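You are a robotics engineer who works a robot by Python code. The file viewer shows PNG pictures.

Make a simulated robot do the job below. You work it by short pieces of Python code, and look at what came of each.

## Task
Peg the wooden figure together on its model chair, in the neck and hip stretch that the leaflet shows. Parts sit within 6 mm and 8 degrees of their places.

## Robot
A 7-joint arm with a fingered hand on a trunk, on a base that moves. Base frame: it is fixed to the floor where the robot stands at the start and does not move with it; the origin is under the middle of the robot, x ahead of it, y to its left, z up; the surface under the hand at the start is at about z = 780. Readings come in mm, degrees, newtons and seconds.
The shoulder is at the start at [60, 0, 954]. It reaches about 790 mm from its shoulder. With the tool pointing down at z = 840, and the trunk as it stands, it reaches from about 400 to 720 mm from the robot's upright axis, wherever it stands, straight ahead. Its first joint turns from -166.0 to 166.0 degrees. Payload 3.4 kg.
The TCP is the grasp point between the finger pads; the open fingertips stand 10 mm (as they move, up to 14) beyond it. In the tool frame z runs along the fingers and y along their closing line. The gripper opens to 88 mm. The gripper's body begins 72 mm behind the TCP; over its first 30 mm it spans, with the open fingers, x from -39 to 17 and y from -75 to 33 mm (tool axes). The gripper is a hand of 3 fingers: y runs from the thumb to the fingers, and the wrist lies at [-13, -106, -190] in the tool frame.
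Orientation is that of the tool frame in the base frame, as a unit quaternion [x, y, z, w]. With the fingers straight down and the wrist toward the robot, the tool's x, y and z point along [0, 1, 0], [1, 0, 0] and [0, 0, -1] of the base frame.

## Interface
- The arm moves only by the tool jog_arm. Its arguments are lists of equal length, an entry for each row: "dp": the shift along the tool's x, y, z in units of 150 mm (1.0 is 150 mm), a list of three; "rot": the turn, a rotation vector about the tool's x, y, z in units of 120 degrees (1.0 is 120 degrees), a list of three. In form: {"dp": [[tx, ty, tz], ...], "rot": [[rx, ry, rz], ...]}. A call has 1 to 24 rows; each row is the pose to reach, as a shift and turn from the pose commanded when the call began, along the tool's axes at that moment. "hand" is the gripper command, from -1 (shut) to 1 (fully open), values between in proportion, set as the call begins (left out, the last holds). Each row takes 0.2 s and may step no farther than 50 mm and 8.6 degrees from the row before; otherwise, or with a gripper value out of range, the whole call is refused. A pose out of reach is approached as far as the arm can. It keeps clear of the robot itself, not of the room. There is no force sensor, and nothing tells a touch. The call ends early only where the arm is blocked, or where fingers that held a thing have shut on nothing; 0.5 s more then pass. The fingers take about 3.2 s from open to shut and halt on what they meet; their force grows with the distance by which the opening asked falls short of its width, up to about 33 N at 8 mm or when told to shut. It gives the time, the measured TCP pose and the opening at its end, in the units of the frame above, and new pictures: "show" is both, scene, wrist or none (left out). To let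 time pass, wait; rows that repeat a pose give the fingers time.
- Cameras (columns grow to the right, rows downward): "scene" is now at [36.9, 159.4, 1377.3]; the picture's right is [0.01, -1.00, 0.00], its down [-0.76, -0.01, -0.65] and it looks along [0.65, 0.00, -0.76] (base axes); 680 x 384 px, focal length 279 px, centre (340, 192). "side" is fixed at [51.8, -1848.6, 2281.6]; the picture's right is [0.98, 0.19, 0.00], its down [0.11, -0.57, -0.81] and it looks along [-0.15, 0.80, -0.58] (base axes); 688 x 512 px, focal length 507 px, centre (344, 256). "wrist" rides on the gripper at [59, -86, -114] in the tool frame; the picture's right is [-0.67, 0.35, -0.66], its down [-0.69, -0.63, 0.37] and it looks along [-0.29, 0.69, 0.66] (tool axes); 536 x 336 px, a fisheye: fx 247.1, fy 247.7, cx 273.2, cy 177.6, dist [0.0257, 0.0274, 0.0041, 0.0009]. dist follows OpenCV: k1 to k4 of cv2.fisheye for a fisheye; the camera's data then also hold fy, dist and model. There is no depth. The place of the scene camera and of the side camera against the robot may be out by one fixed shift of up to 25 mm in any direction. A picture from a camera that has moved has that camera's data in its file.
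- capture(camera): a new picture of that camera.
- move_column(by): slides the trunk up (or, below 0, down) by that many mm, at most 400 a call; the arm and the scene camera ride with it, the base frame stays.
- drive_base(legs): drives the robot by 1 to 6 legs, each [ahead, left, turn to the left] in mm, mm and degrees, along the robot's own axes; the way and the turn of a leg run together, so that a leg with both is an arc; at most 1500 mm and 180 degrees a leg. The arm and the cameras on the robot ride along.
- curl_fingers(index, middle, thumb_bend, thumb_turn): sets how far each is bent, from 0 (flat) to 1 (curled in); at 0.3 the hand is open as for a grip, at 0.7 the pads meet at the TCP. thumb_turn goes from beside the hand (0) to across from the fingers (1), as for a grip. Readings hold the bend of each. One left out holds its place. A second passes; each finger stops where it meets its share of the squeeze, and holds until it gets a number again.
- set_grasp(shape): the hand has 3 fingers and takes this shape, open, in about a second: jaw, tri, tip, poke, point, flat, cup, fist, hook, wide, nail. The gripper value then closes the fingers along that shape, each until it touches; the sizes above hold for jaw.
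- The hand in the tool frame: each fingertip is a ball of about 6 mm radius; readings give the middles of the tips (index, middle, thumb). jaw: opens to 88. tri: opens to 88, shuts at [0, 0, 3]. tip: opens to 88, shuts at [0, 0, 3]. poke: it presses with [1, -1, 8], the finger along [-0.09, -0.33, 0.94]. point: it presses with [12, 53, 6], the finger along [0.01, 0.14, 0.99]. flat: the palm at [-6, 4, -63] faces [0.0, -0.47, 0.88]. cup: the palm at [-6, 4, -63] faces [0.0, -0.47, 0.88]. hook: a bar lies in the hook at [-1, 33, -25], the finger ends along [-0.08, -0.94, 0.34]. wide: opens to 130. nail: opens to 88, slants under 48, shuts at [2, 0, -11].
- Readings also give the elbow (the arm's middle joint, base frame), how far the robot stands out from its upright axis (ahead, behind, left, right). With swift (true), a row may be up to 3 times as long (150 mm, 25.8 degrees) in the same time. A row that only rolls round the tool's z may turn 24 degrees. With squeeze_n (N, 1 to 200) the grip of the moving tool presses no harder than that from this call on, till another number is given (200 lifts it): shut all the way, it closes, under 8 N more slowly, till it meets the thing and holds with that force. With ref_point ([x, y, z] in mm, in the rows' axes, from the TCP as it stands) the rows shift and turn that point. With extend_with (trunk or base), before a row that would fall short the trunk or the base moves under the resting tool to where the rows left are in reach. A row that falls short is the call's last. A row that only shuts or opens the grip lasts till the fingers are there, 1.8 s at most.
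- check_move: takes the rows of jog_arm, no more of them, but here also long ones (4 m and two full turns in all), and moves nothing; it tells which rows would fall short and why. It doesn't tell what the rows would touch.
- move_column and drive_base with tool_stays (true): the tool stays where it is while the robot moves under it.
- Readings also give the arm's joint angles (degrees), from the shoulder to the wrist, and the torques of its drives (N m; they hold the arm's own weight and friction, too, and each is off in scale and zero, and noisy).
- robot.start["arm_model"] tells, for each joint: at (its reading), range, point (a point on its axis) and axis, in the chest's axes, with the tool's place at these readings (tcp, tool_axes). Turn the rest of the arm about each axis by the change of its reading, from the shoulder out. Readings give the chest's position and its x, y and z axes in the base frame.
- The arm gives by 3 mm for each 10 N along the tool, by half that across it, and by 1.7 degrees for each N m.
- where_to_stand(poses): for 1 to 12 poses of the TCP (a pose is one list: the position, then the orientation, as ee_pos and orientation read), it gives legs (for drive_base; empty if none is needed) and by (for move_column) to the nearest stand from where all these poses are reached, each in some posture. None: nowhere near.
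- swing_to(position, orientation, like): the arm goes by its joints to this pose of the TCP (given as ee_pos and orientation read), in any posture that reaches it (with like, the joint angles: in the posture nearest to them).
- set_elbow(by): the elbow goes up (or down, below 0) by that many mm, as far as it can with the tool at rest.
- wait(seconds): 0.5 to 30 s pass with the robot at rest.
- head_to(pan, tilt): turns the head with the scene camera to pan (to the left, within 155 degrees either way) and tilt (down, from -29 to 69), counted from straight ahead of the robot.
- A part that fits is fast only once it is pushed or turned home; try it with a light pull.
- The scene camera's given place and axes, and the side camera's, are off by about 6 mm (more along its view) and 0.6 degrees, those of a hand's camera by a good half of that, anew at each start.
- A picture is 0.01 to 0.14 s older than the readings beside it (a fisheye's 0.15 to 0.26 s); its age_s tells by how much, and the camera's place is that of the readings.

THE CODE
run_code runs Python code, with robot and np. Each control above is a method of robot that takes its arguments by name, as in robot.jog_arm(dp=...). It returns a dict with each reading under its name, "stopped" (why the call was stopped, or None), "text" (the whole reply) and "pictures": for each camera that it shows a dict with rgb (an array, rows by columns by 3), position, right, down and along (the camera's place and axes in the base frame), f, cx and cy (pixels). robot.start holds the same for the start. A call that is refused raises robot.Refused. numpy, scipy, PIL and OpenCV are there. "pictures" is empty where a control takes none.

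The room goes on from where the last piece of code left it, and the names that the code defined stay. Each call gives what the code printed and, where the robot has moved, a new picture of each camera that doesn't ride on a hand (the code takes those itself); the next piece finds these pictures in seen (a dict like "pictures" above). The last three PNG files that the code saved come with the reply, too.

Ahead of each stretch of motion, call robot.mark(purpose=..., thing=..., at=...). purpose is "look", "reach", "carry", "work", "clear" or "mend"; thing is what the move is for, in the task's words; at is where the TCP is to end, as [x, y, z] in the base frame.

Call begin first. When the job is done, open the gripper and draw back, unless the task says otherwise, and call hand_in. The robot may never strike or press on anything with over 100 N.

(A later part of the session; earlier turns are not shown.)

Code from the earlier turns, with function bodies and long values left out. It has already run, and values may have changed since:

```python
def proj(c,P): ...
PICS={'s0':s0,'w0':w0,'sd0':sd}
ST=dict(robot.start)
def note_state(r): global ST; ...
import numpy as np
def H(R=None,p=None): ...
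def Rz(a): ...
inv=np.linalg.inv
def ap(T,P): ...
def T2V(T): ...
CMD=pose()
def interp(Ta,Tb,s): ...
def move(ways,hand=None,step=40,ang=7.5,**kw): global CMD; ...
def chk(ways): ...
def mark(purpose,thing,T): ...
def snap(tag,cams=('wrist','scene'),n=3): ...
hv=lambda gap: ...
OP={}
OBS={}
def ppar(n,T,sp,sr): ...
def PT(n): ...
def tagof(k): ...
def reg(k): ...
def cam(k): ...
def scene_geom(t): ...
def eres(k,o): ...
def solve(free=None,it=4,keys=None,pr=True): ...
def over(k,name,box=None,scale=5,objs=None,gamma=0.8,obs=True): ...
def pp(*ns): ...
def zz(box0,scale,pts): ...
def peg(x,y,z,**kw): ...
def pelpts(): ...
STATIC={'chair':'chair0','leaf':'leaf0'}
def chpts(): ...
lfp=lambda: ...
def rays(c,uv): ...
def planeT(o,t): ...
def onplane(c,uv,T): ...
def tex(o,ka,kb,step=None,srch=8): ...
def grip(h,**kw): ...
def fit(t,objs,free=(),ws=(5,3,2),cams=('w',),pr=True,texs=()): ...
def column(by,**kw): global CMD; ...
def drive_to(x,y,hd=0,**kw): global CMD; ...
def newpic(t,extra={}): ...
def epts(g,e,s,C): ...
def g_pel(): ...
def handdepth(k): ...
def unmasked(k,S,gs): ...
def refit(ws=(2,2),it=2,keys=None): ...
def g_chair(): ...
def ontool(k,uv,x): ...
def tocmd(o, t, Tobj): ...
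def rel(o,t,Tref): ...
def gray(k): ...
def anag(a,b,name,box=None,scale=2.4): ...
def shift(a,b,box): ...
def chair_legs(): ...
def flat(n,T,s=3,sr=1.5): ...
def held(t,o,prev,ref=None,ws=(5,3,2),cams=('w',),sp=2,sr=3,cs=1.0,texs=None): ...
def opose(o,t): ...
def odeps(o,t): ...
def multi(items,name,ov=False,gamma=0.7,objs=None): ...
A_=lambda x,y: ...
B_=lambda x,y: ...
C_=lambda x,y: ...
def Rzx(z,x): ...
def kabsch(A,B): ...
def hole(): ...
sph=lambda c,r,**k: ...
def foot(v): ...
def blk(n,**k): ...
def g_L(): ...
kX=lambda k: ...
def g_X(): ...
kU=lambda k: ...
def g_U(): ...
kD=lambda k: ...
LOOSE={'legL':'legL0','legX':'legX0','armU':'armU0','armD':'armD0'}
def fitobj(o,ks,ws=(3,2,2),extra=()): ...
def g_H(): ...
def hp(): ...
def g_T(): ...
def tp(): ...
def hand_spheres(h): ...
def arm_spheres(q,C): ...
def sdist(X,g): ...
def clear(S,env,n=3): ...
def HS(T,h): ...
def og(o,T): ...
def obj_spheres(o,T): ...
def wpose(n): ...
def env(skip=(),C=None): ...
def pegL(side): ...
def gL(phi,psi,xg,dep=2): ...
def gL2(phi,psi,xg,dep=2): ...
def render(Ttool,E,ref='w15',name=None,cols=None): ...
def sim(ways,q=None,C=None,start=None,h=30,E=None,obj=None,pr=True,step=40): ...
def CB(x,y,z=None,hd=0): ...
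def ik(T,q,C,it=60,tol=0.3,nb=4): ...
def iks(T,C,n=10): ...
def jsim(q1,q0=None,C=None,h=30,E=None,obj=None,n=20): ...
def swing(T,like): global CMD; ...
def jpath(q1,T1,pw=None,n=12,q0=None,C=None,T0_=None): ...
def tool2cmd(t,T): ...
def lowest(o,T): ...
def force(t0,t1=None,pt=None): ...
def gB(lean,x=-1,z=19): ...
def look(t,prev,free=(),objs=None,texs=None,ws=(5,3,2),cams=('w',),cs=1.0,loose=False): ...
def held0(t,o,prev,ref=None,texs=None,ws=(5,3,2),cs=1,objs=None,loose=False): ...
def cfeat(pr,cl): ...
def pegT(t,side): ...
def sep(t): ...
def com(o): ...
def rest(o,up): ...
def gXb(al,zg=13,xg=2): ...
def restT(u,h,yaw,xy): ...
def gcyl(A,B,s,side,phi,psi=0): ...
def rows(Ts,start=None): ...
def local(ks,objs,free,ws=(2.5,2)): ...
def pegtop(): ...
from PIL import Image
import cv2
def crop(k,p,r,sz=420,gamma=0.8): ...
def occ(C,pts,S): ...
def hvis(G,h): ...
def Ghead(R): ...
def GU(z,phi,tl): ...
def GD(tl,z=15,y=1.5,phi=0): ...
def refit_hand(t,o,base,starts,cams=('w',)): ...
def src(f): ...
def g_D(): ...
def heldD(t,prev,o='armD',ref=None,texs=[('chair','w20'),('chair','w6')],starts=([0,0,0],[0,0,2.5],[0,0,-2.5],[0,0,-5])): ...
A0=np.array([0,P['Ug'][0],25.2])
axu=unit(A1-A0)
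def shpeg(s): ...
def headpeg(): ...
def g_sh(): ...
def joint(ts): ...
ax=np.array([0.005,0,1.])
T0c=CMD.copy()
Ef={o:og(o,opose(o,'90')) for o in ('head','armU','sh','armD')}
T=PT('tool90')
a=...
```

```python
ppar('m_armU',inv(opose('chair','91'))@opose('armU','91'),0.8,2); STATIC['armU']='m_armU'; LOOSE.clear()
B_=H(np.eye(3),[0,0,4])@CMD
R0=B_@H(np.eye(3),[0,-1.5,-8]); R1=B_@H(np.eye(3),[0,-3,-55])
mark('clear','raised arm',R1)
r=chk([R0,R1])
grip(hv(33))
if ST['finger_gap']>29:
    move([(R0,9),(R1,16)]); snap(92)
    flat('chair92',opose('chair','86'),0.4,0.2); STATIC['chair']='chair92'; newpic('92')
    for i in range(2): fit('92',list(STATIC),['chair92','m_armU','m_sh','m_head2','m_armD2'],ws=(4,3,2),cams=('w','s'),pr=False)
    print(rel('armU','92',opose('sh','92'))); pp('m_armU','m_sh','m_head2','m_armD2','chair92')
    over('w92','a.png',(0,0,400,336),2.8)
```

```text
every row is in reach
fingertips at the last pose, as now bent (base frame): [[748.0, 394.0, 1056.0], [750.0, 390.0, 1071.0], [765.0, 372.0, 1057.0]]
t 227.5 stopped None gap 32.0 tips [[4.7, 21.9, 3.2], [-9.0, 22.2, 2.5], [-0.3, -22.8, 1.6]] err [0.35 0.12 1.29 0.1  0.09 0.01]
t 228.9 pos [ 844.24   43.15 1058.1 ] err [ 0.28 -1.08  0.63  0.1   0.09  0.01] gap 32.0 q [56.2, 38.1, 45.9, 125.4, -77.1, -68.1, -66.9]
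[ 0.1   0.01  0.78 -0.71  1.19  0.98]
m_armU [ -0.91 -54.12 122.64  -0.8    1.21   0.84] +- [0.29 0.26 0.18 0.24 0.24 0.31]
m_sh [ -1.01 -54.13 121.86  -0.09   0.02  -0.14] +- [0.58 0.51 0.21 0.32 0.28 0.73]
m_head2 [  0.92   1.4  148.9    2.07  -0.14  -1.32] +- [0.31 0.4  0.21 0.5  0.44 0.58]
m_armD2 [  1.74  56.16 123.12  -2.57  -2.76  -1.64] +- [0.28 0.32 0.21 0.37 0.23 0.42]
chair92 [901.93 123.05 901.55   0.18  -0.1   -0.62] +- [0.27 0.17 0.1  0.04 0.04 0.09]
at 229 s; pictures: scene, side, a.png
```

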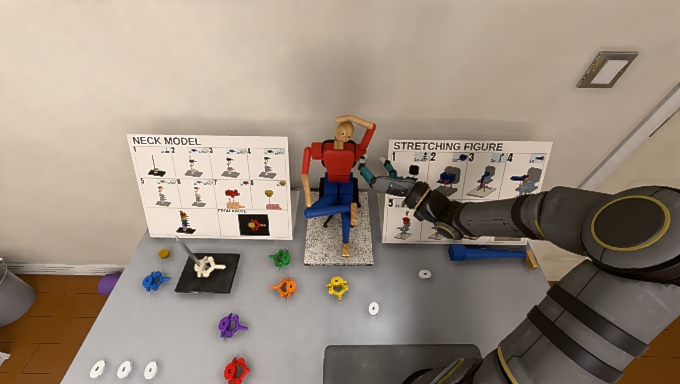

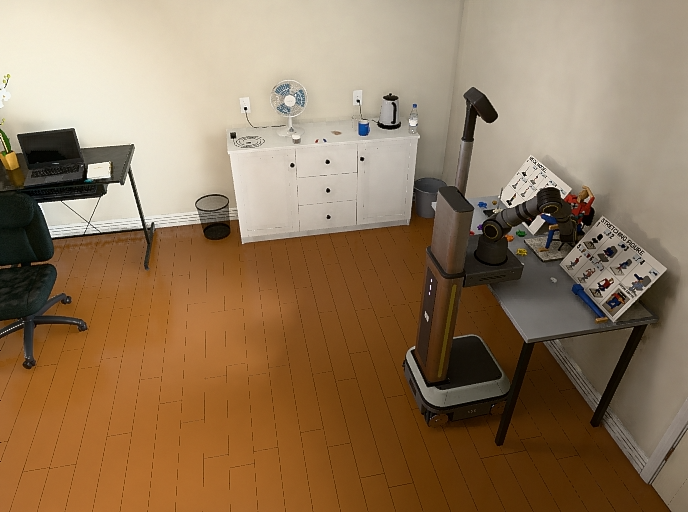

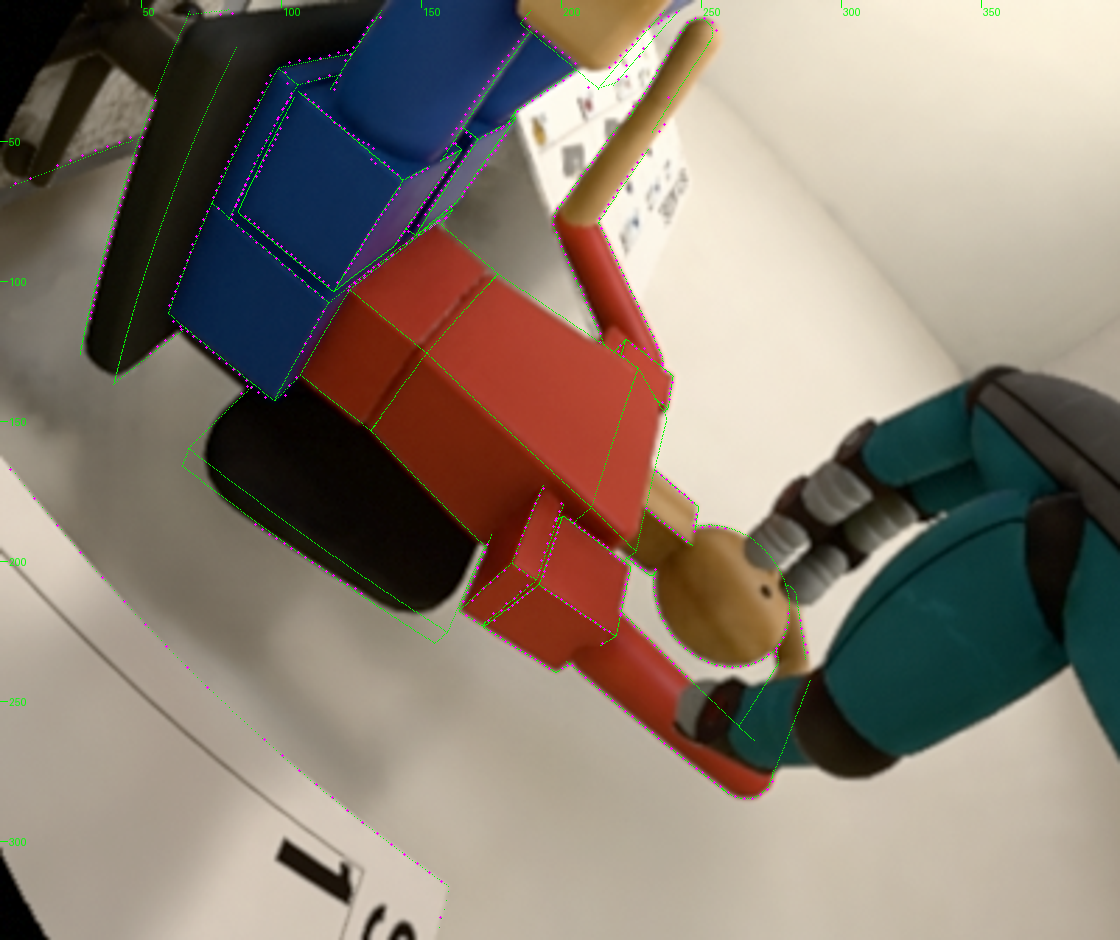

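```python
R2=H(Rz(-12)@CMD[:3,:3],[775,-110,1110]); R15=interp(CMD,R2,0.25); R15[:3,3]=CMD[:3,3]+[-28,-25,10]
STATIC.pop('sh'); ppar('m_torso3',PT('m_torso')@H(Rz(1.2),[0.6,-0.5,0]),[1.5,1.5,1.5],[1.5,1.5,3]); STATIC['torso']='m_torso3'; OP[('torso','92')]='m_torso3'; OP.pop(('sh','92'))
for k in ('w92','s92'): OBS.pop((k,'sh'),None)
sim([R15,R2],h=40,E=env()); r=chk([R15,R2])
if 'every row' in r['text']:
    mark('clear','wooden figure',R2)
    move([R15,R2],hand=1); snap(93)
    for o in ('pelvis','legL','legX','torso','head','armD','armU'):
        n='m_fin_'+o; ppar(n,PT(STATIC[o]),2,3); STATIC[o]=n; OP[(o,'92')]=n
    newpic('93'); fin=[STATIC[o] for o in STATIC if o not in ('chair','leaf')]
    fit('93',list(STATIC),[],ws=(5,3,2),cams=('w','s'),pr=False)
    for i in range(2):
        for t in ('92','93'): fit(t,list(STATIC),[],ws=(2.5,),cams=('w','s'),pr=False)
        solve(fin+['chair92','tool92','tool93','cs92','cs93'],it=3,keys=['w92','s92','w93','s93'],pr=False)
    pp(*fin); pp('chair92','chair0')
    print('leg pegs',[T2V(PT('m_pelvis')@pegL(s)) for s in (-1,1)] if True else None)
    print({k+oo:round(float(np.median(np.abs(eres(k,oo)))),2) for k,oo in OBS if tagof(k)=='93'})
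    over('w93','a.png',(0,0,400,260),2.8); over('s93','b.png',(280,100,400,270),6)
```

```text
rows 5 err 0.2 jump 9.6 q [ 46.  13.   5. 134. -77. -93. -51.] lo [ 46.  13.   5. 125. -77. -93. -67.] hi [ 57.  38.  46. 135. -74. -68. -51.]
    []
every row is in reach
fingertips at the last pose, as now bent (base frame): [[745.0, 236.0, 1111.0], [746.0, 233.0, 1124.0], [766.0, 195.0, 1107.0]]
t 230.5 pos [ 774.63 -110.74 1111.5 ] err [-0.37 -0.74  1.5  -0.17  0.16  0.15] gap 82.0 q [79.4, 15.8, 39.2, 134.2, -82.7, -85.7, -52.3]
m_fin_pelvis [-2.25 -2.06  1.02  0.55 -0.18 -0.61] +- [0.35 0.27 0.18 0.21 0.19 0.26]
m_fin_legL [-40.55 -21.     7.27   0.72  -2.86  -0.26] +- [0.25 0.29 0.16 0.22 0.16 0.26]
m_fin_legX [-40.08  19.76   7.46  -0.87  -3.93  -1.06] +- [0.3  0.37 0.16 0.17 0.17 0.2 ]
m_fin_head [  0.32   1.5  149.24   3.22  -1.22  -1.18] +- [0.36 0.42 0.22 0.5  0.44 0.53]
m_fin_armD [  0.77  55.39 123.11  -2.55  -3.22  -1.99] +- [0.31 0.29 0.22 0.31 0.22 0.36]
m_fin_armU [ -1.53 -54.23 122.9   -0.1    0.46   0.01] +- [0.32 0.26 0.17 0.19 0.19 0.29]
m_fin_torso [-1.   -1.18 40.25 -0.81  0.06 -1.19] +- [0.29 0.29 0.19 0.15 0.17 0.19]
chair92 [902.66 123.59 901.62   0.14   0.05  -0.45] +- [0.25 0.17 0.09 0.05 0.05 0.12]
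chair0 [900.37 123.12 901.49   0.04   0.03  -0.7 ] +- [0.24 0.21 0.34 0.03 0.03 0.06]
leg pegs [array([867.1 ,  96.84, 903.51,   0.31,   0.76,  -1.14]), array([867.93, 138.53, 903.73,   0.31,   0.76,  -1.14])]
{'w93chair': 0.35, 'w93leaf': 0.12, 'w93pelvis': 1.1, 'w93legL': 0.63, 'w93legX': 0.43, 'w93head': 0.41, 'w93armD': 0.48, 'w93armU': 0.52, 'w93torso': 0.31, 's93chair': 0.28, 's93leaf': 0.2, 's93pelvis': 0.98, 's93legL': 0.59, 's93legX': 0.41, 's93head': 0.2, 's93armD': 0.42, 's93armU': 0.52, 's93torso': 0.75}
at 230 s; pictures: scene, side, a.png, b.png
```

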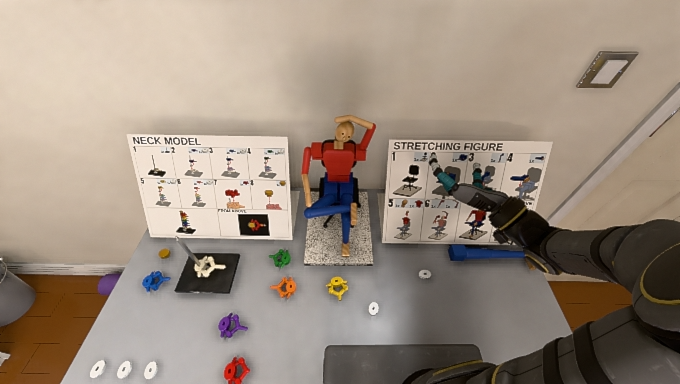

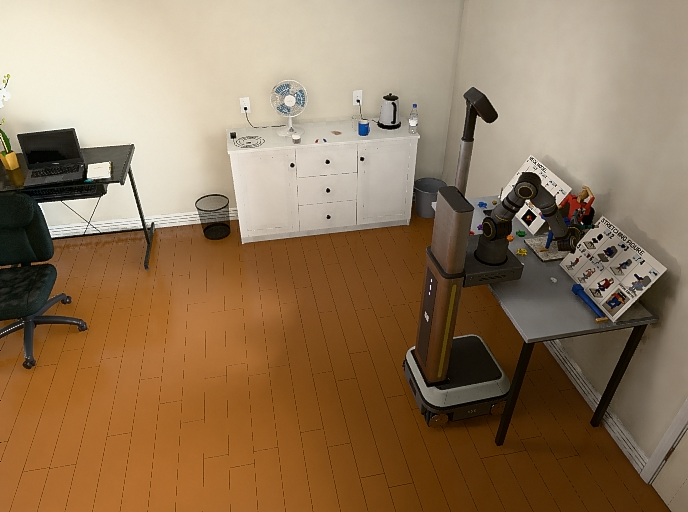

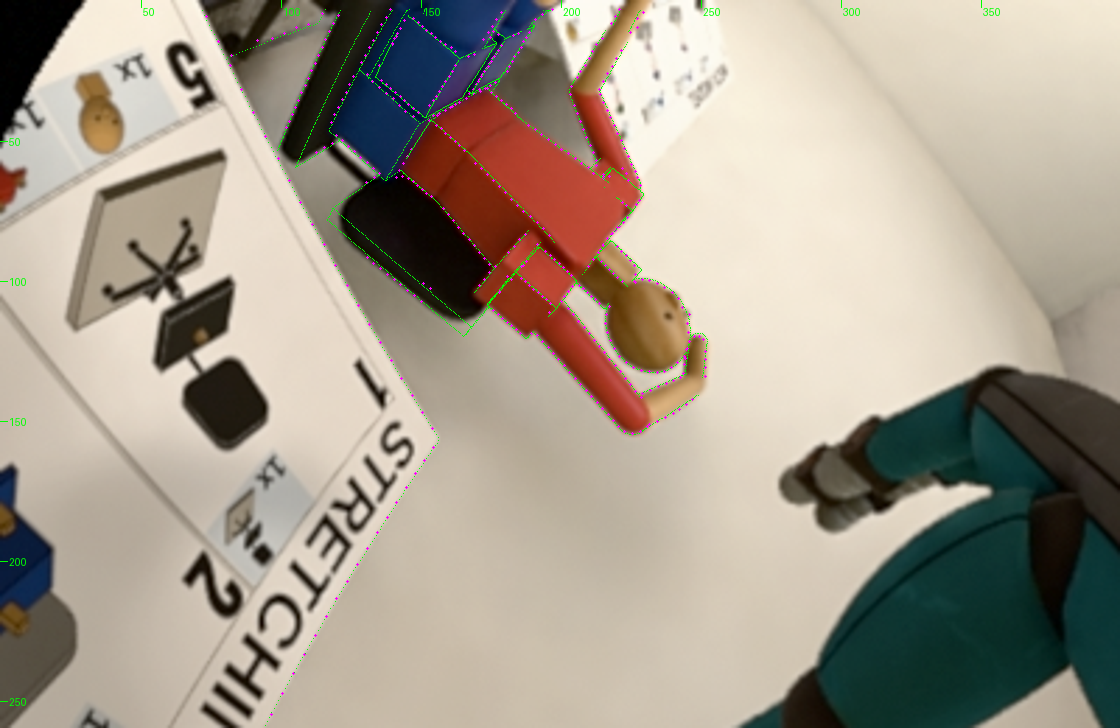

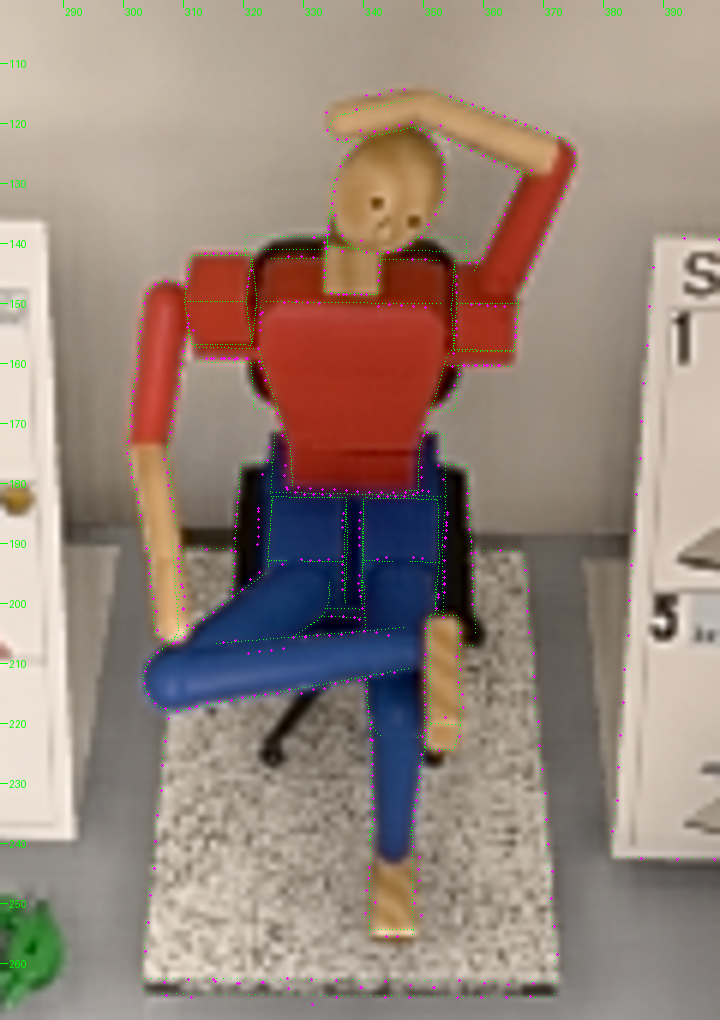

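```python
r=robot.wait(seconds=3); note_state(r); snap(94)
for o in ('pelvis','legL','legX','torso','head','armD','armU'):
    n='m_end_'+o; ppar(n,PT(STATIC[o]),1,1); STATIC[o]=n
def gray(k,b): g=PICS[k]['rgb'][b[1]:b[3],b[0]:b[2]].astype(np.float32).mean(2); return (g-g.mean())/g.std()
for nm,c,b in (('armU','w',(190,120,260,160)),('armD','w',(198,0,235,60)),('armD hand','s',(298,180,314,208)),('legX','s',(300,200,360,226)),('torso','w',(150,30,230,110))):
    print(nm,np.round(cv2.phaseCorrelate(gray(c+'93',b),gray(c+'94',b))[0],2))
def top(k,z=785):
    X,Y=np.meshgrid(np.linspace(900,380,420),np.linspace(700,-430,912),indexing='ij')
    uv=proj(cam(k),np.stack([X.ravel(),Y.ravel(),np.full(X.size,z)],1)).reshape(*X.shape,2).astype(np.float32)
    return cv2.remap(PICS[k]['rgb'].astype(np.uint8),uv[...,0],uv[...,1],cv2.INTER_CUBIC)
reg('s94'); Image.fromarray(np.vstack([top('s1'),top('s94')])).save('a.png')
a=cv2.resize(PICS['s85']['rgb'][198:248,425:535].astype(np.uint8),None,fx=9,fy=9,interpolation=cv2.INTER_CUBIC)
b=cv2.resize(PICS['s94']['rgb'][110:260,290:390].astype(np.uint8),None,fx=3,fy=3,interpolation=cv2.INTER_CUBIC)
Image.fromarray(np.hstack([a,b])).save('b.png')
```

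```text
armU [ 0.87 -1.39]
armD [ 1.3  -0.76]
armD hand [-0.05 -0.05]
legX [-0.02  0.51]
torso [ 0.94 -0.87]
at 233 s; pictures: scene, side, a.png, b.png
```

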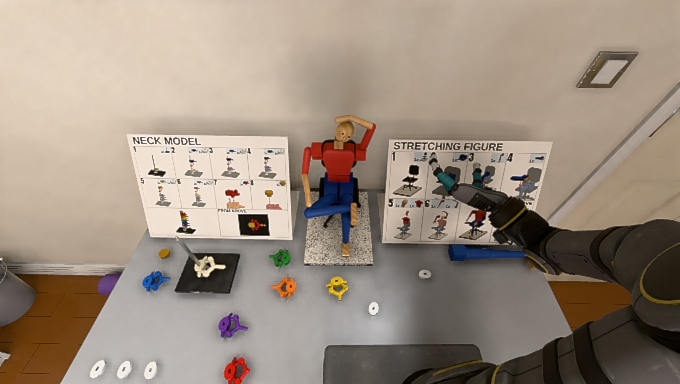

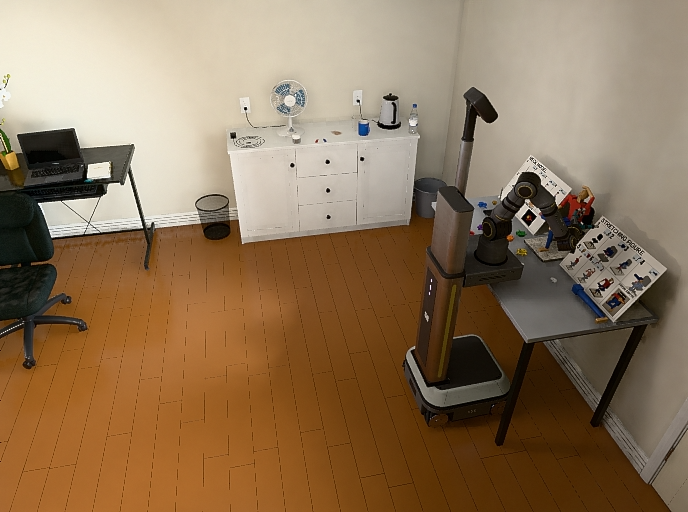

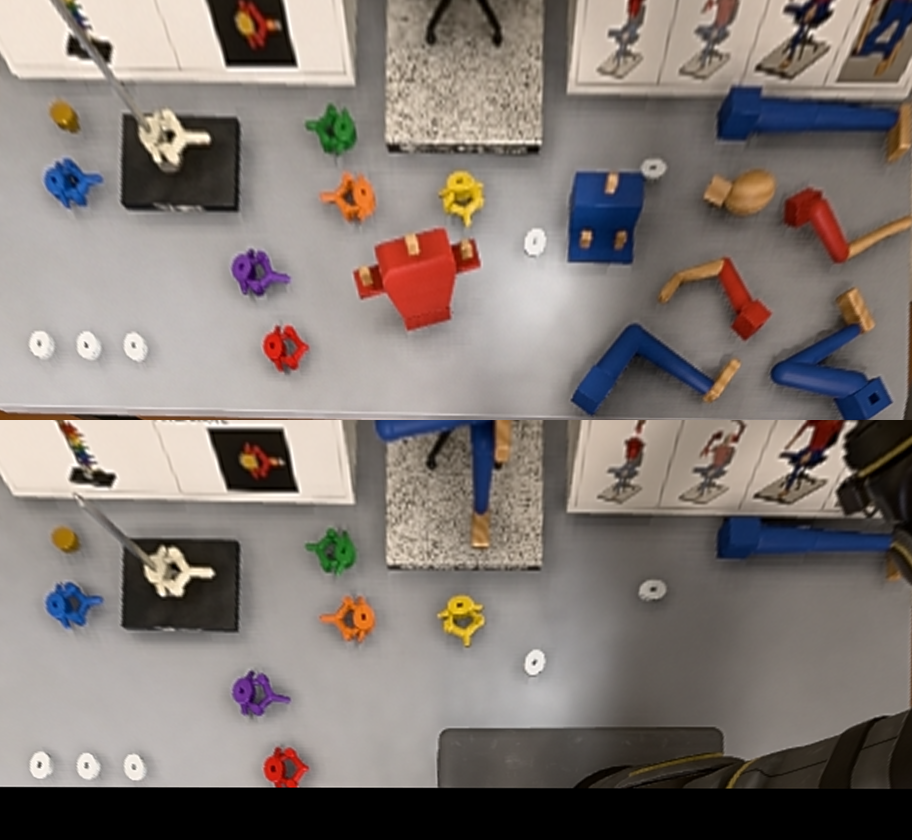

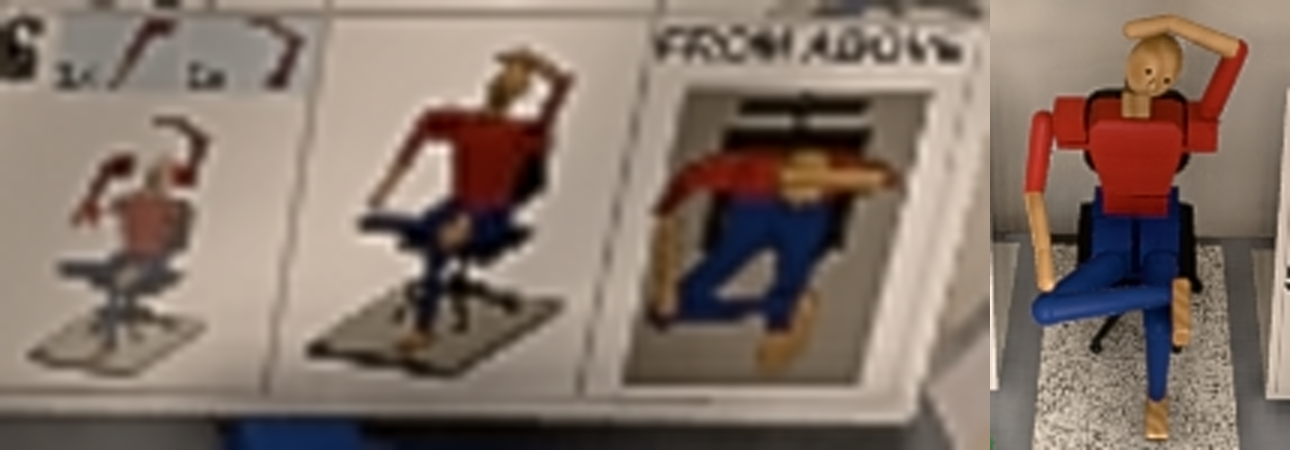

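Request:
hand_in()

```text
Handed in.
```

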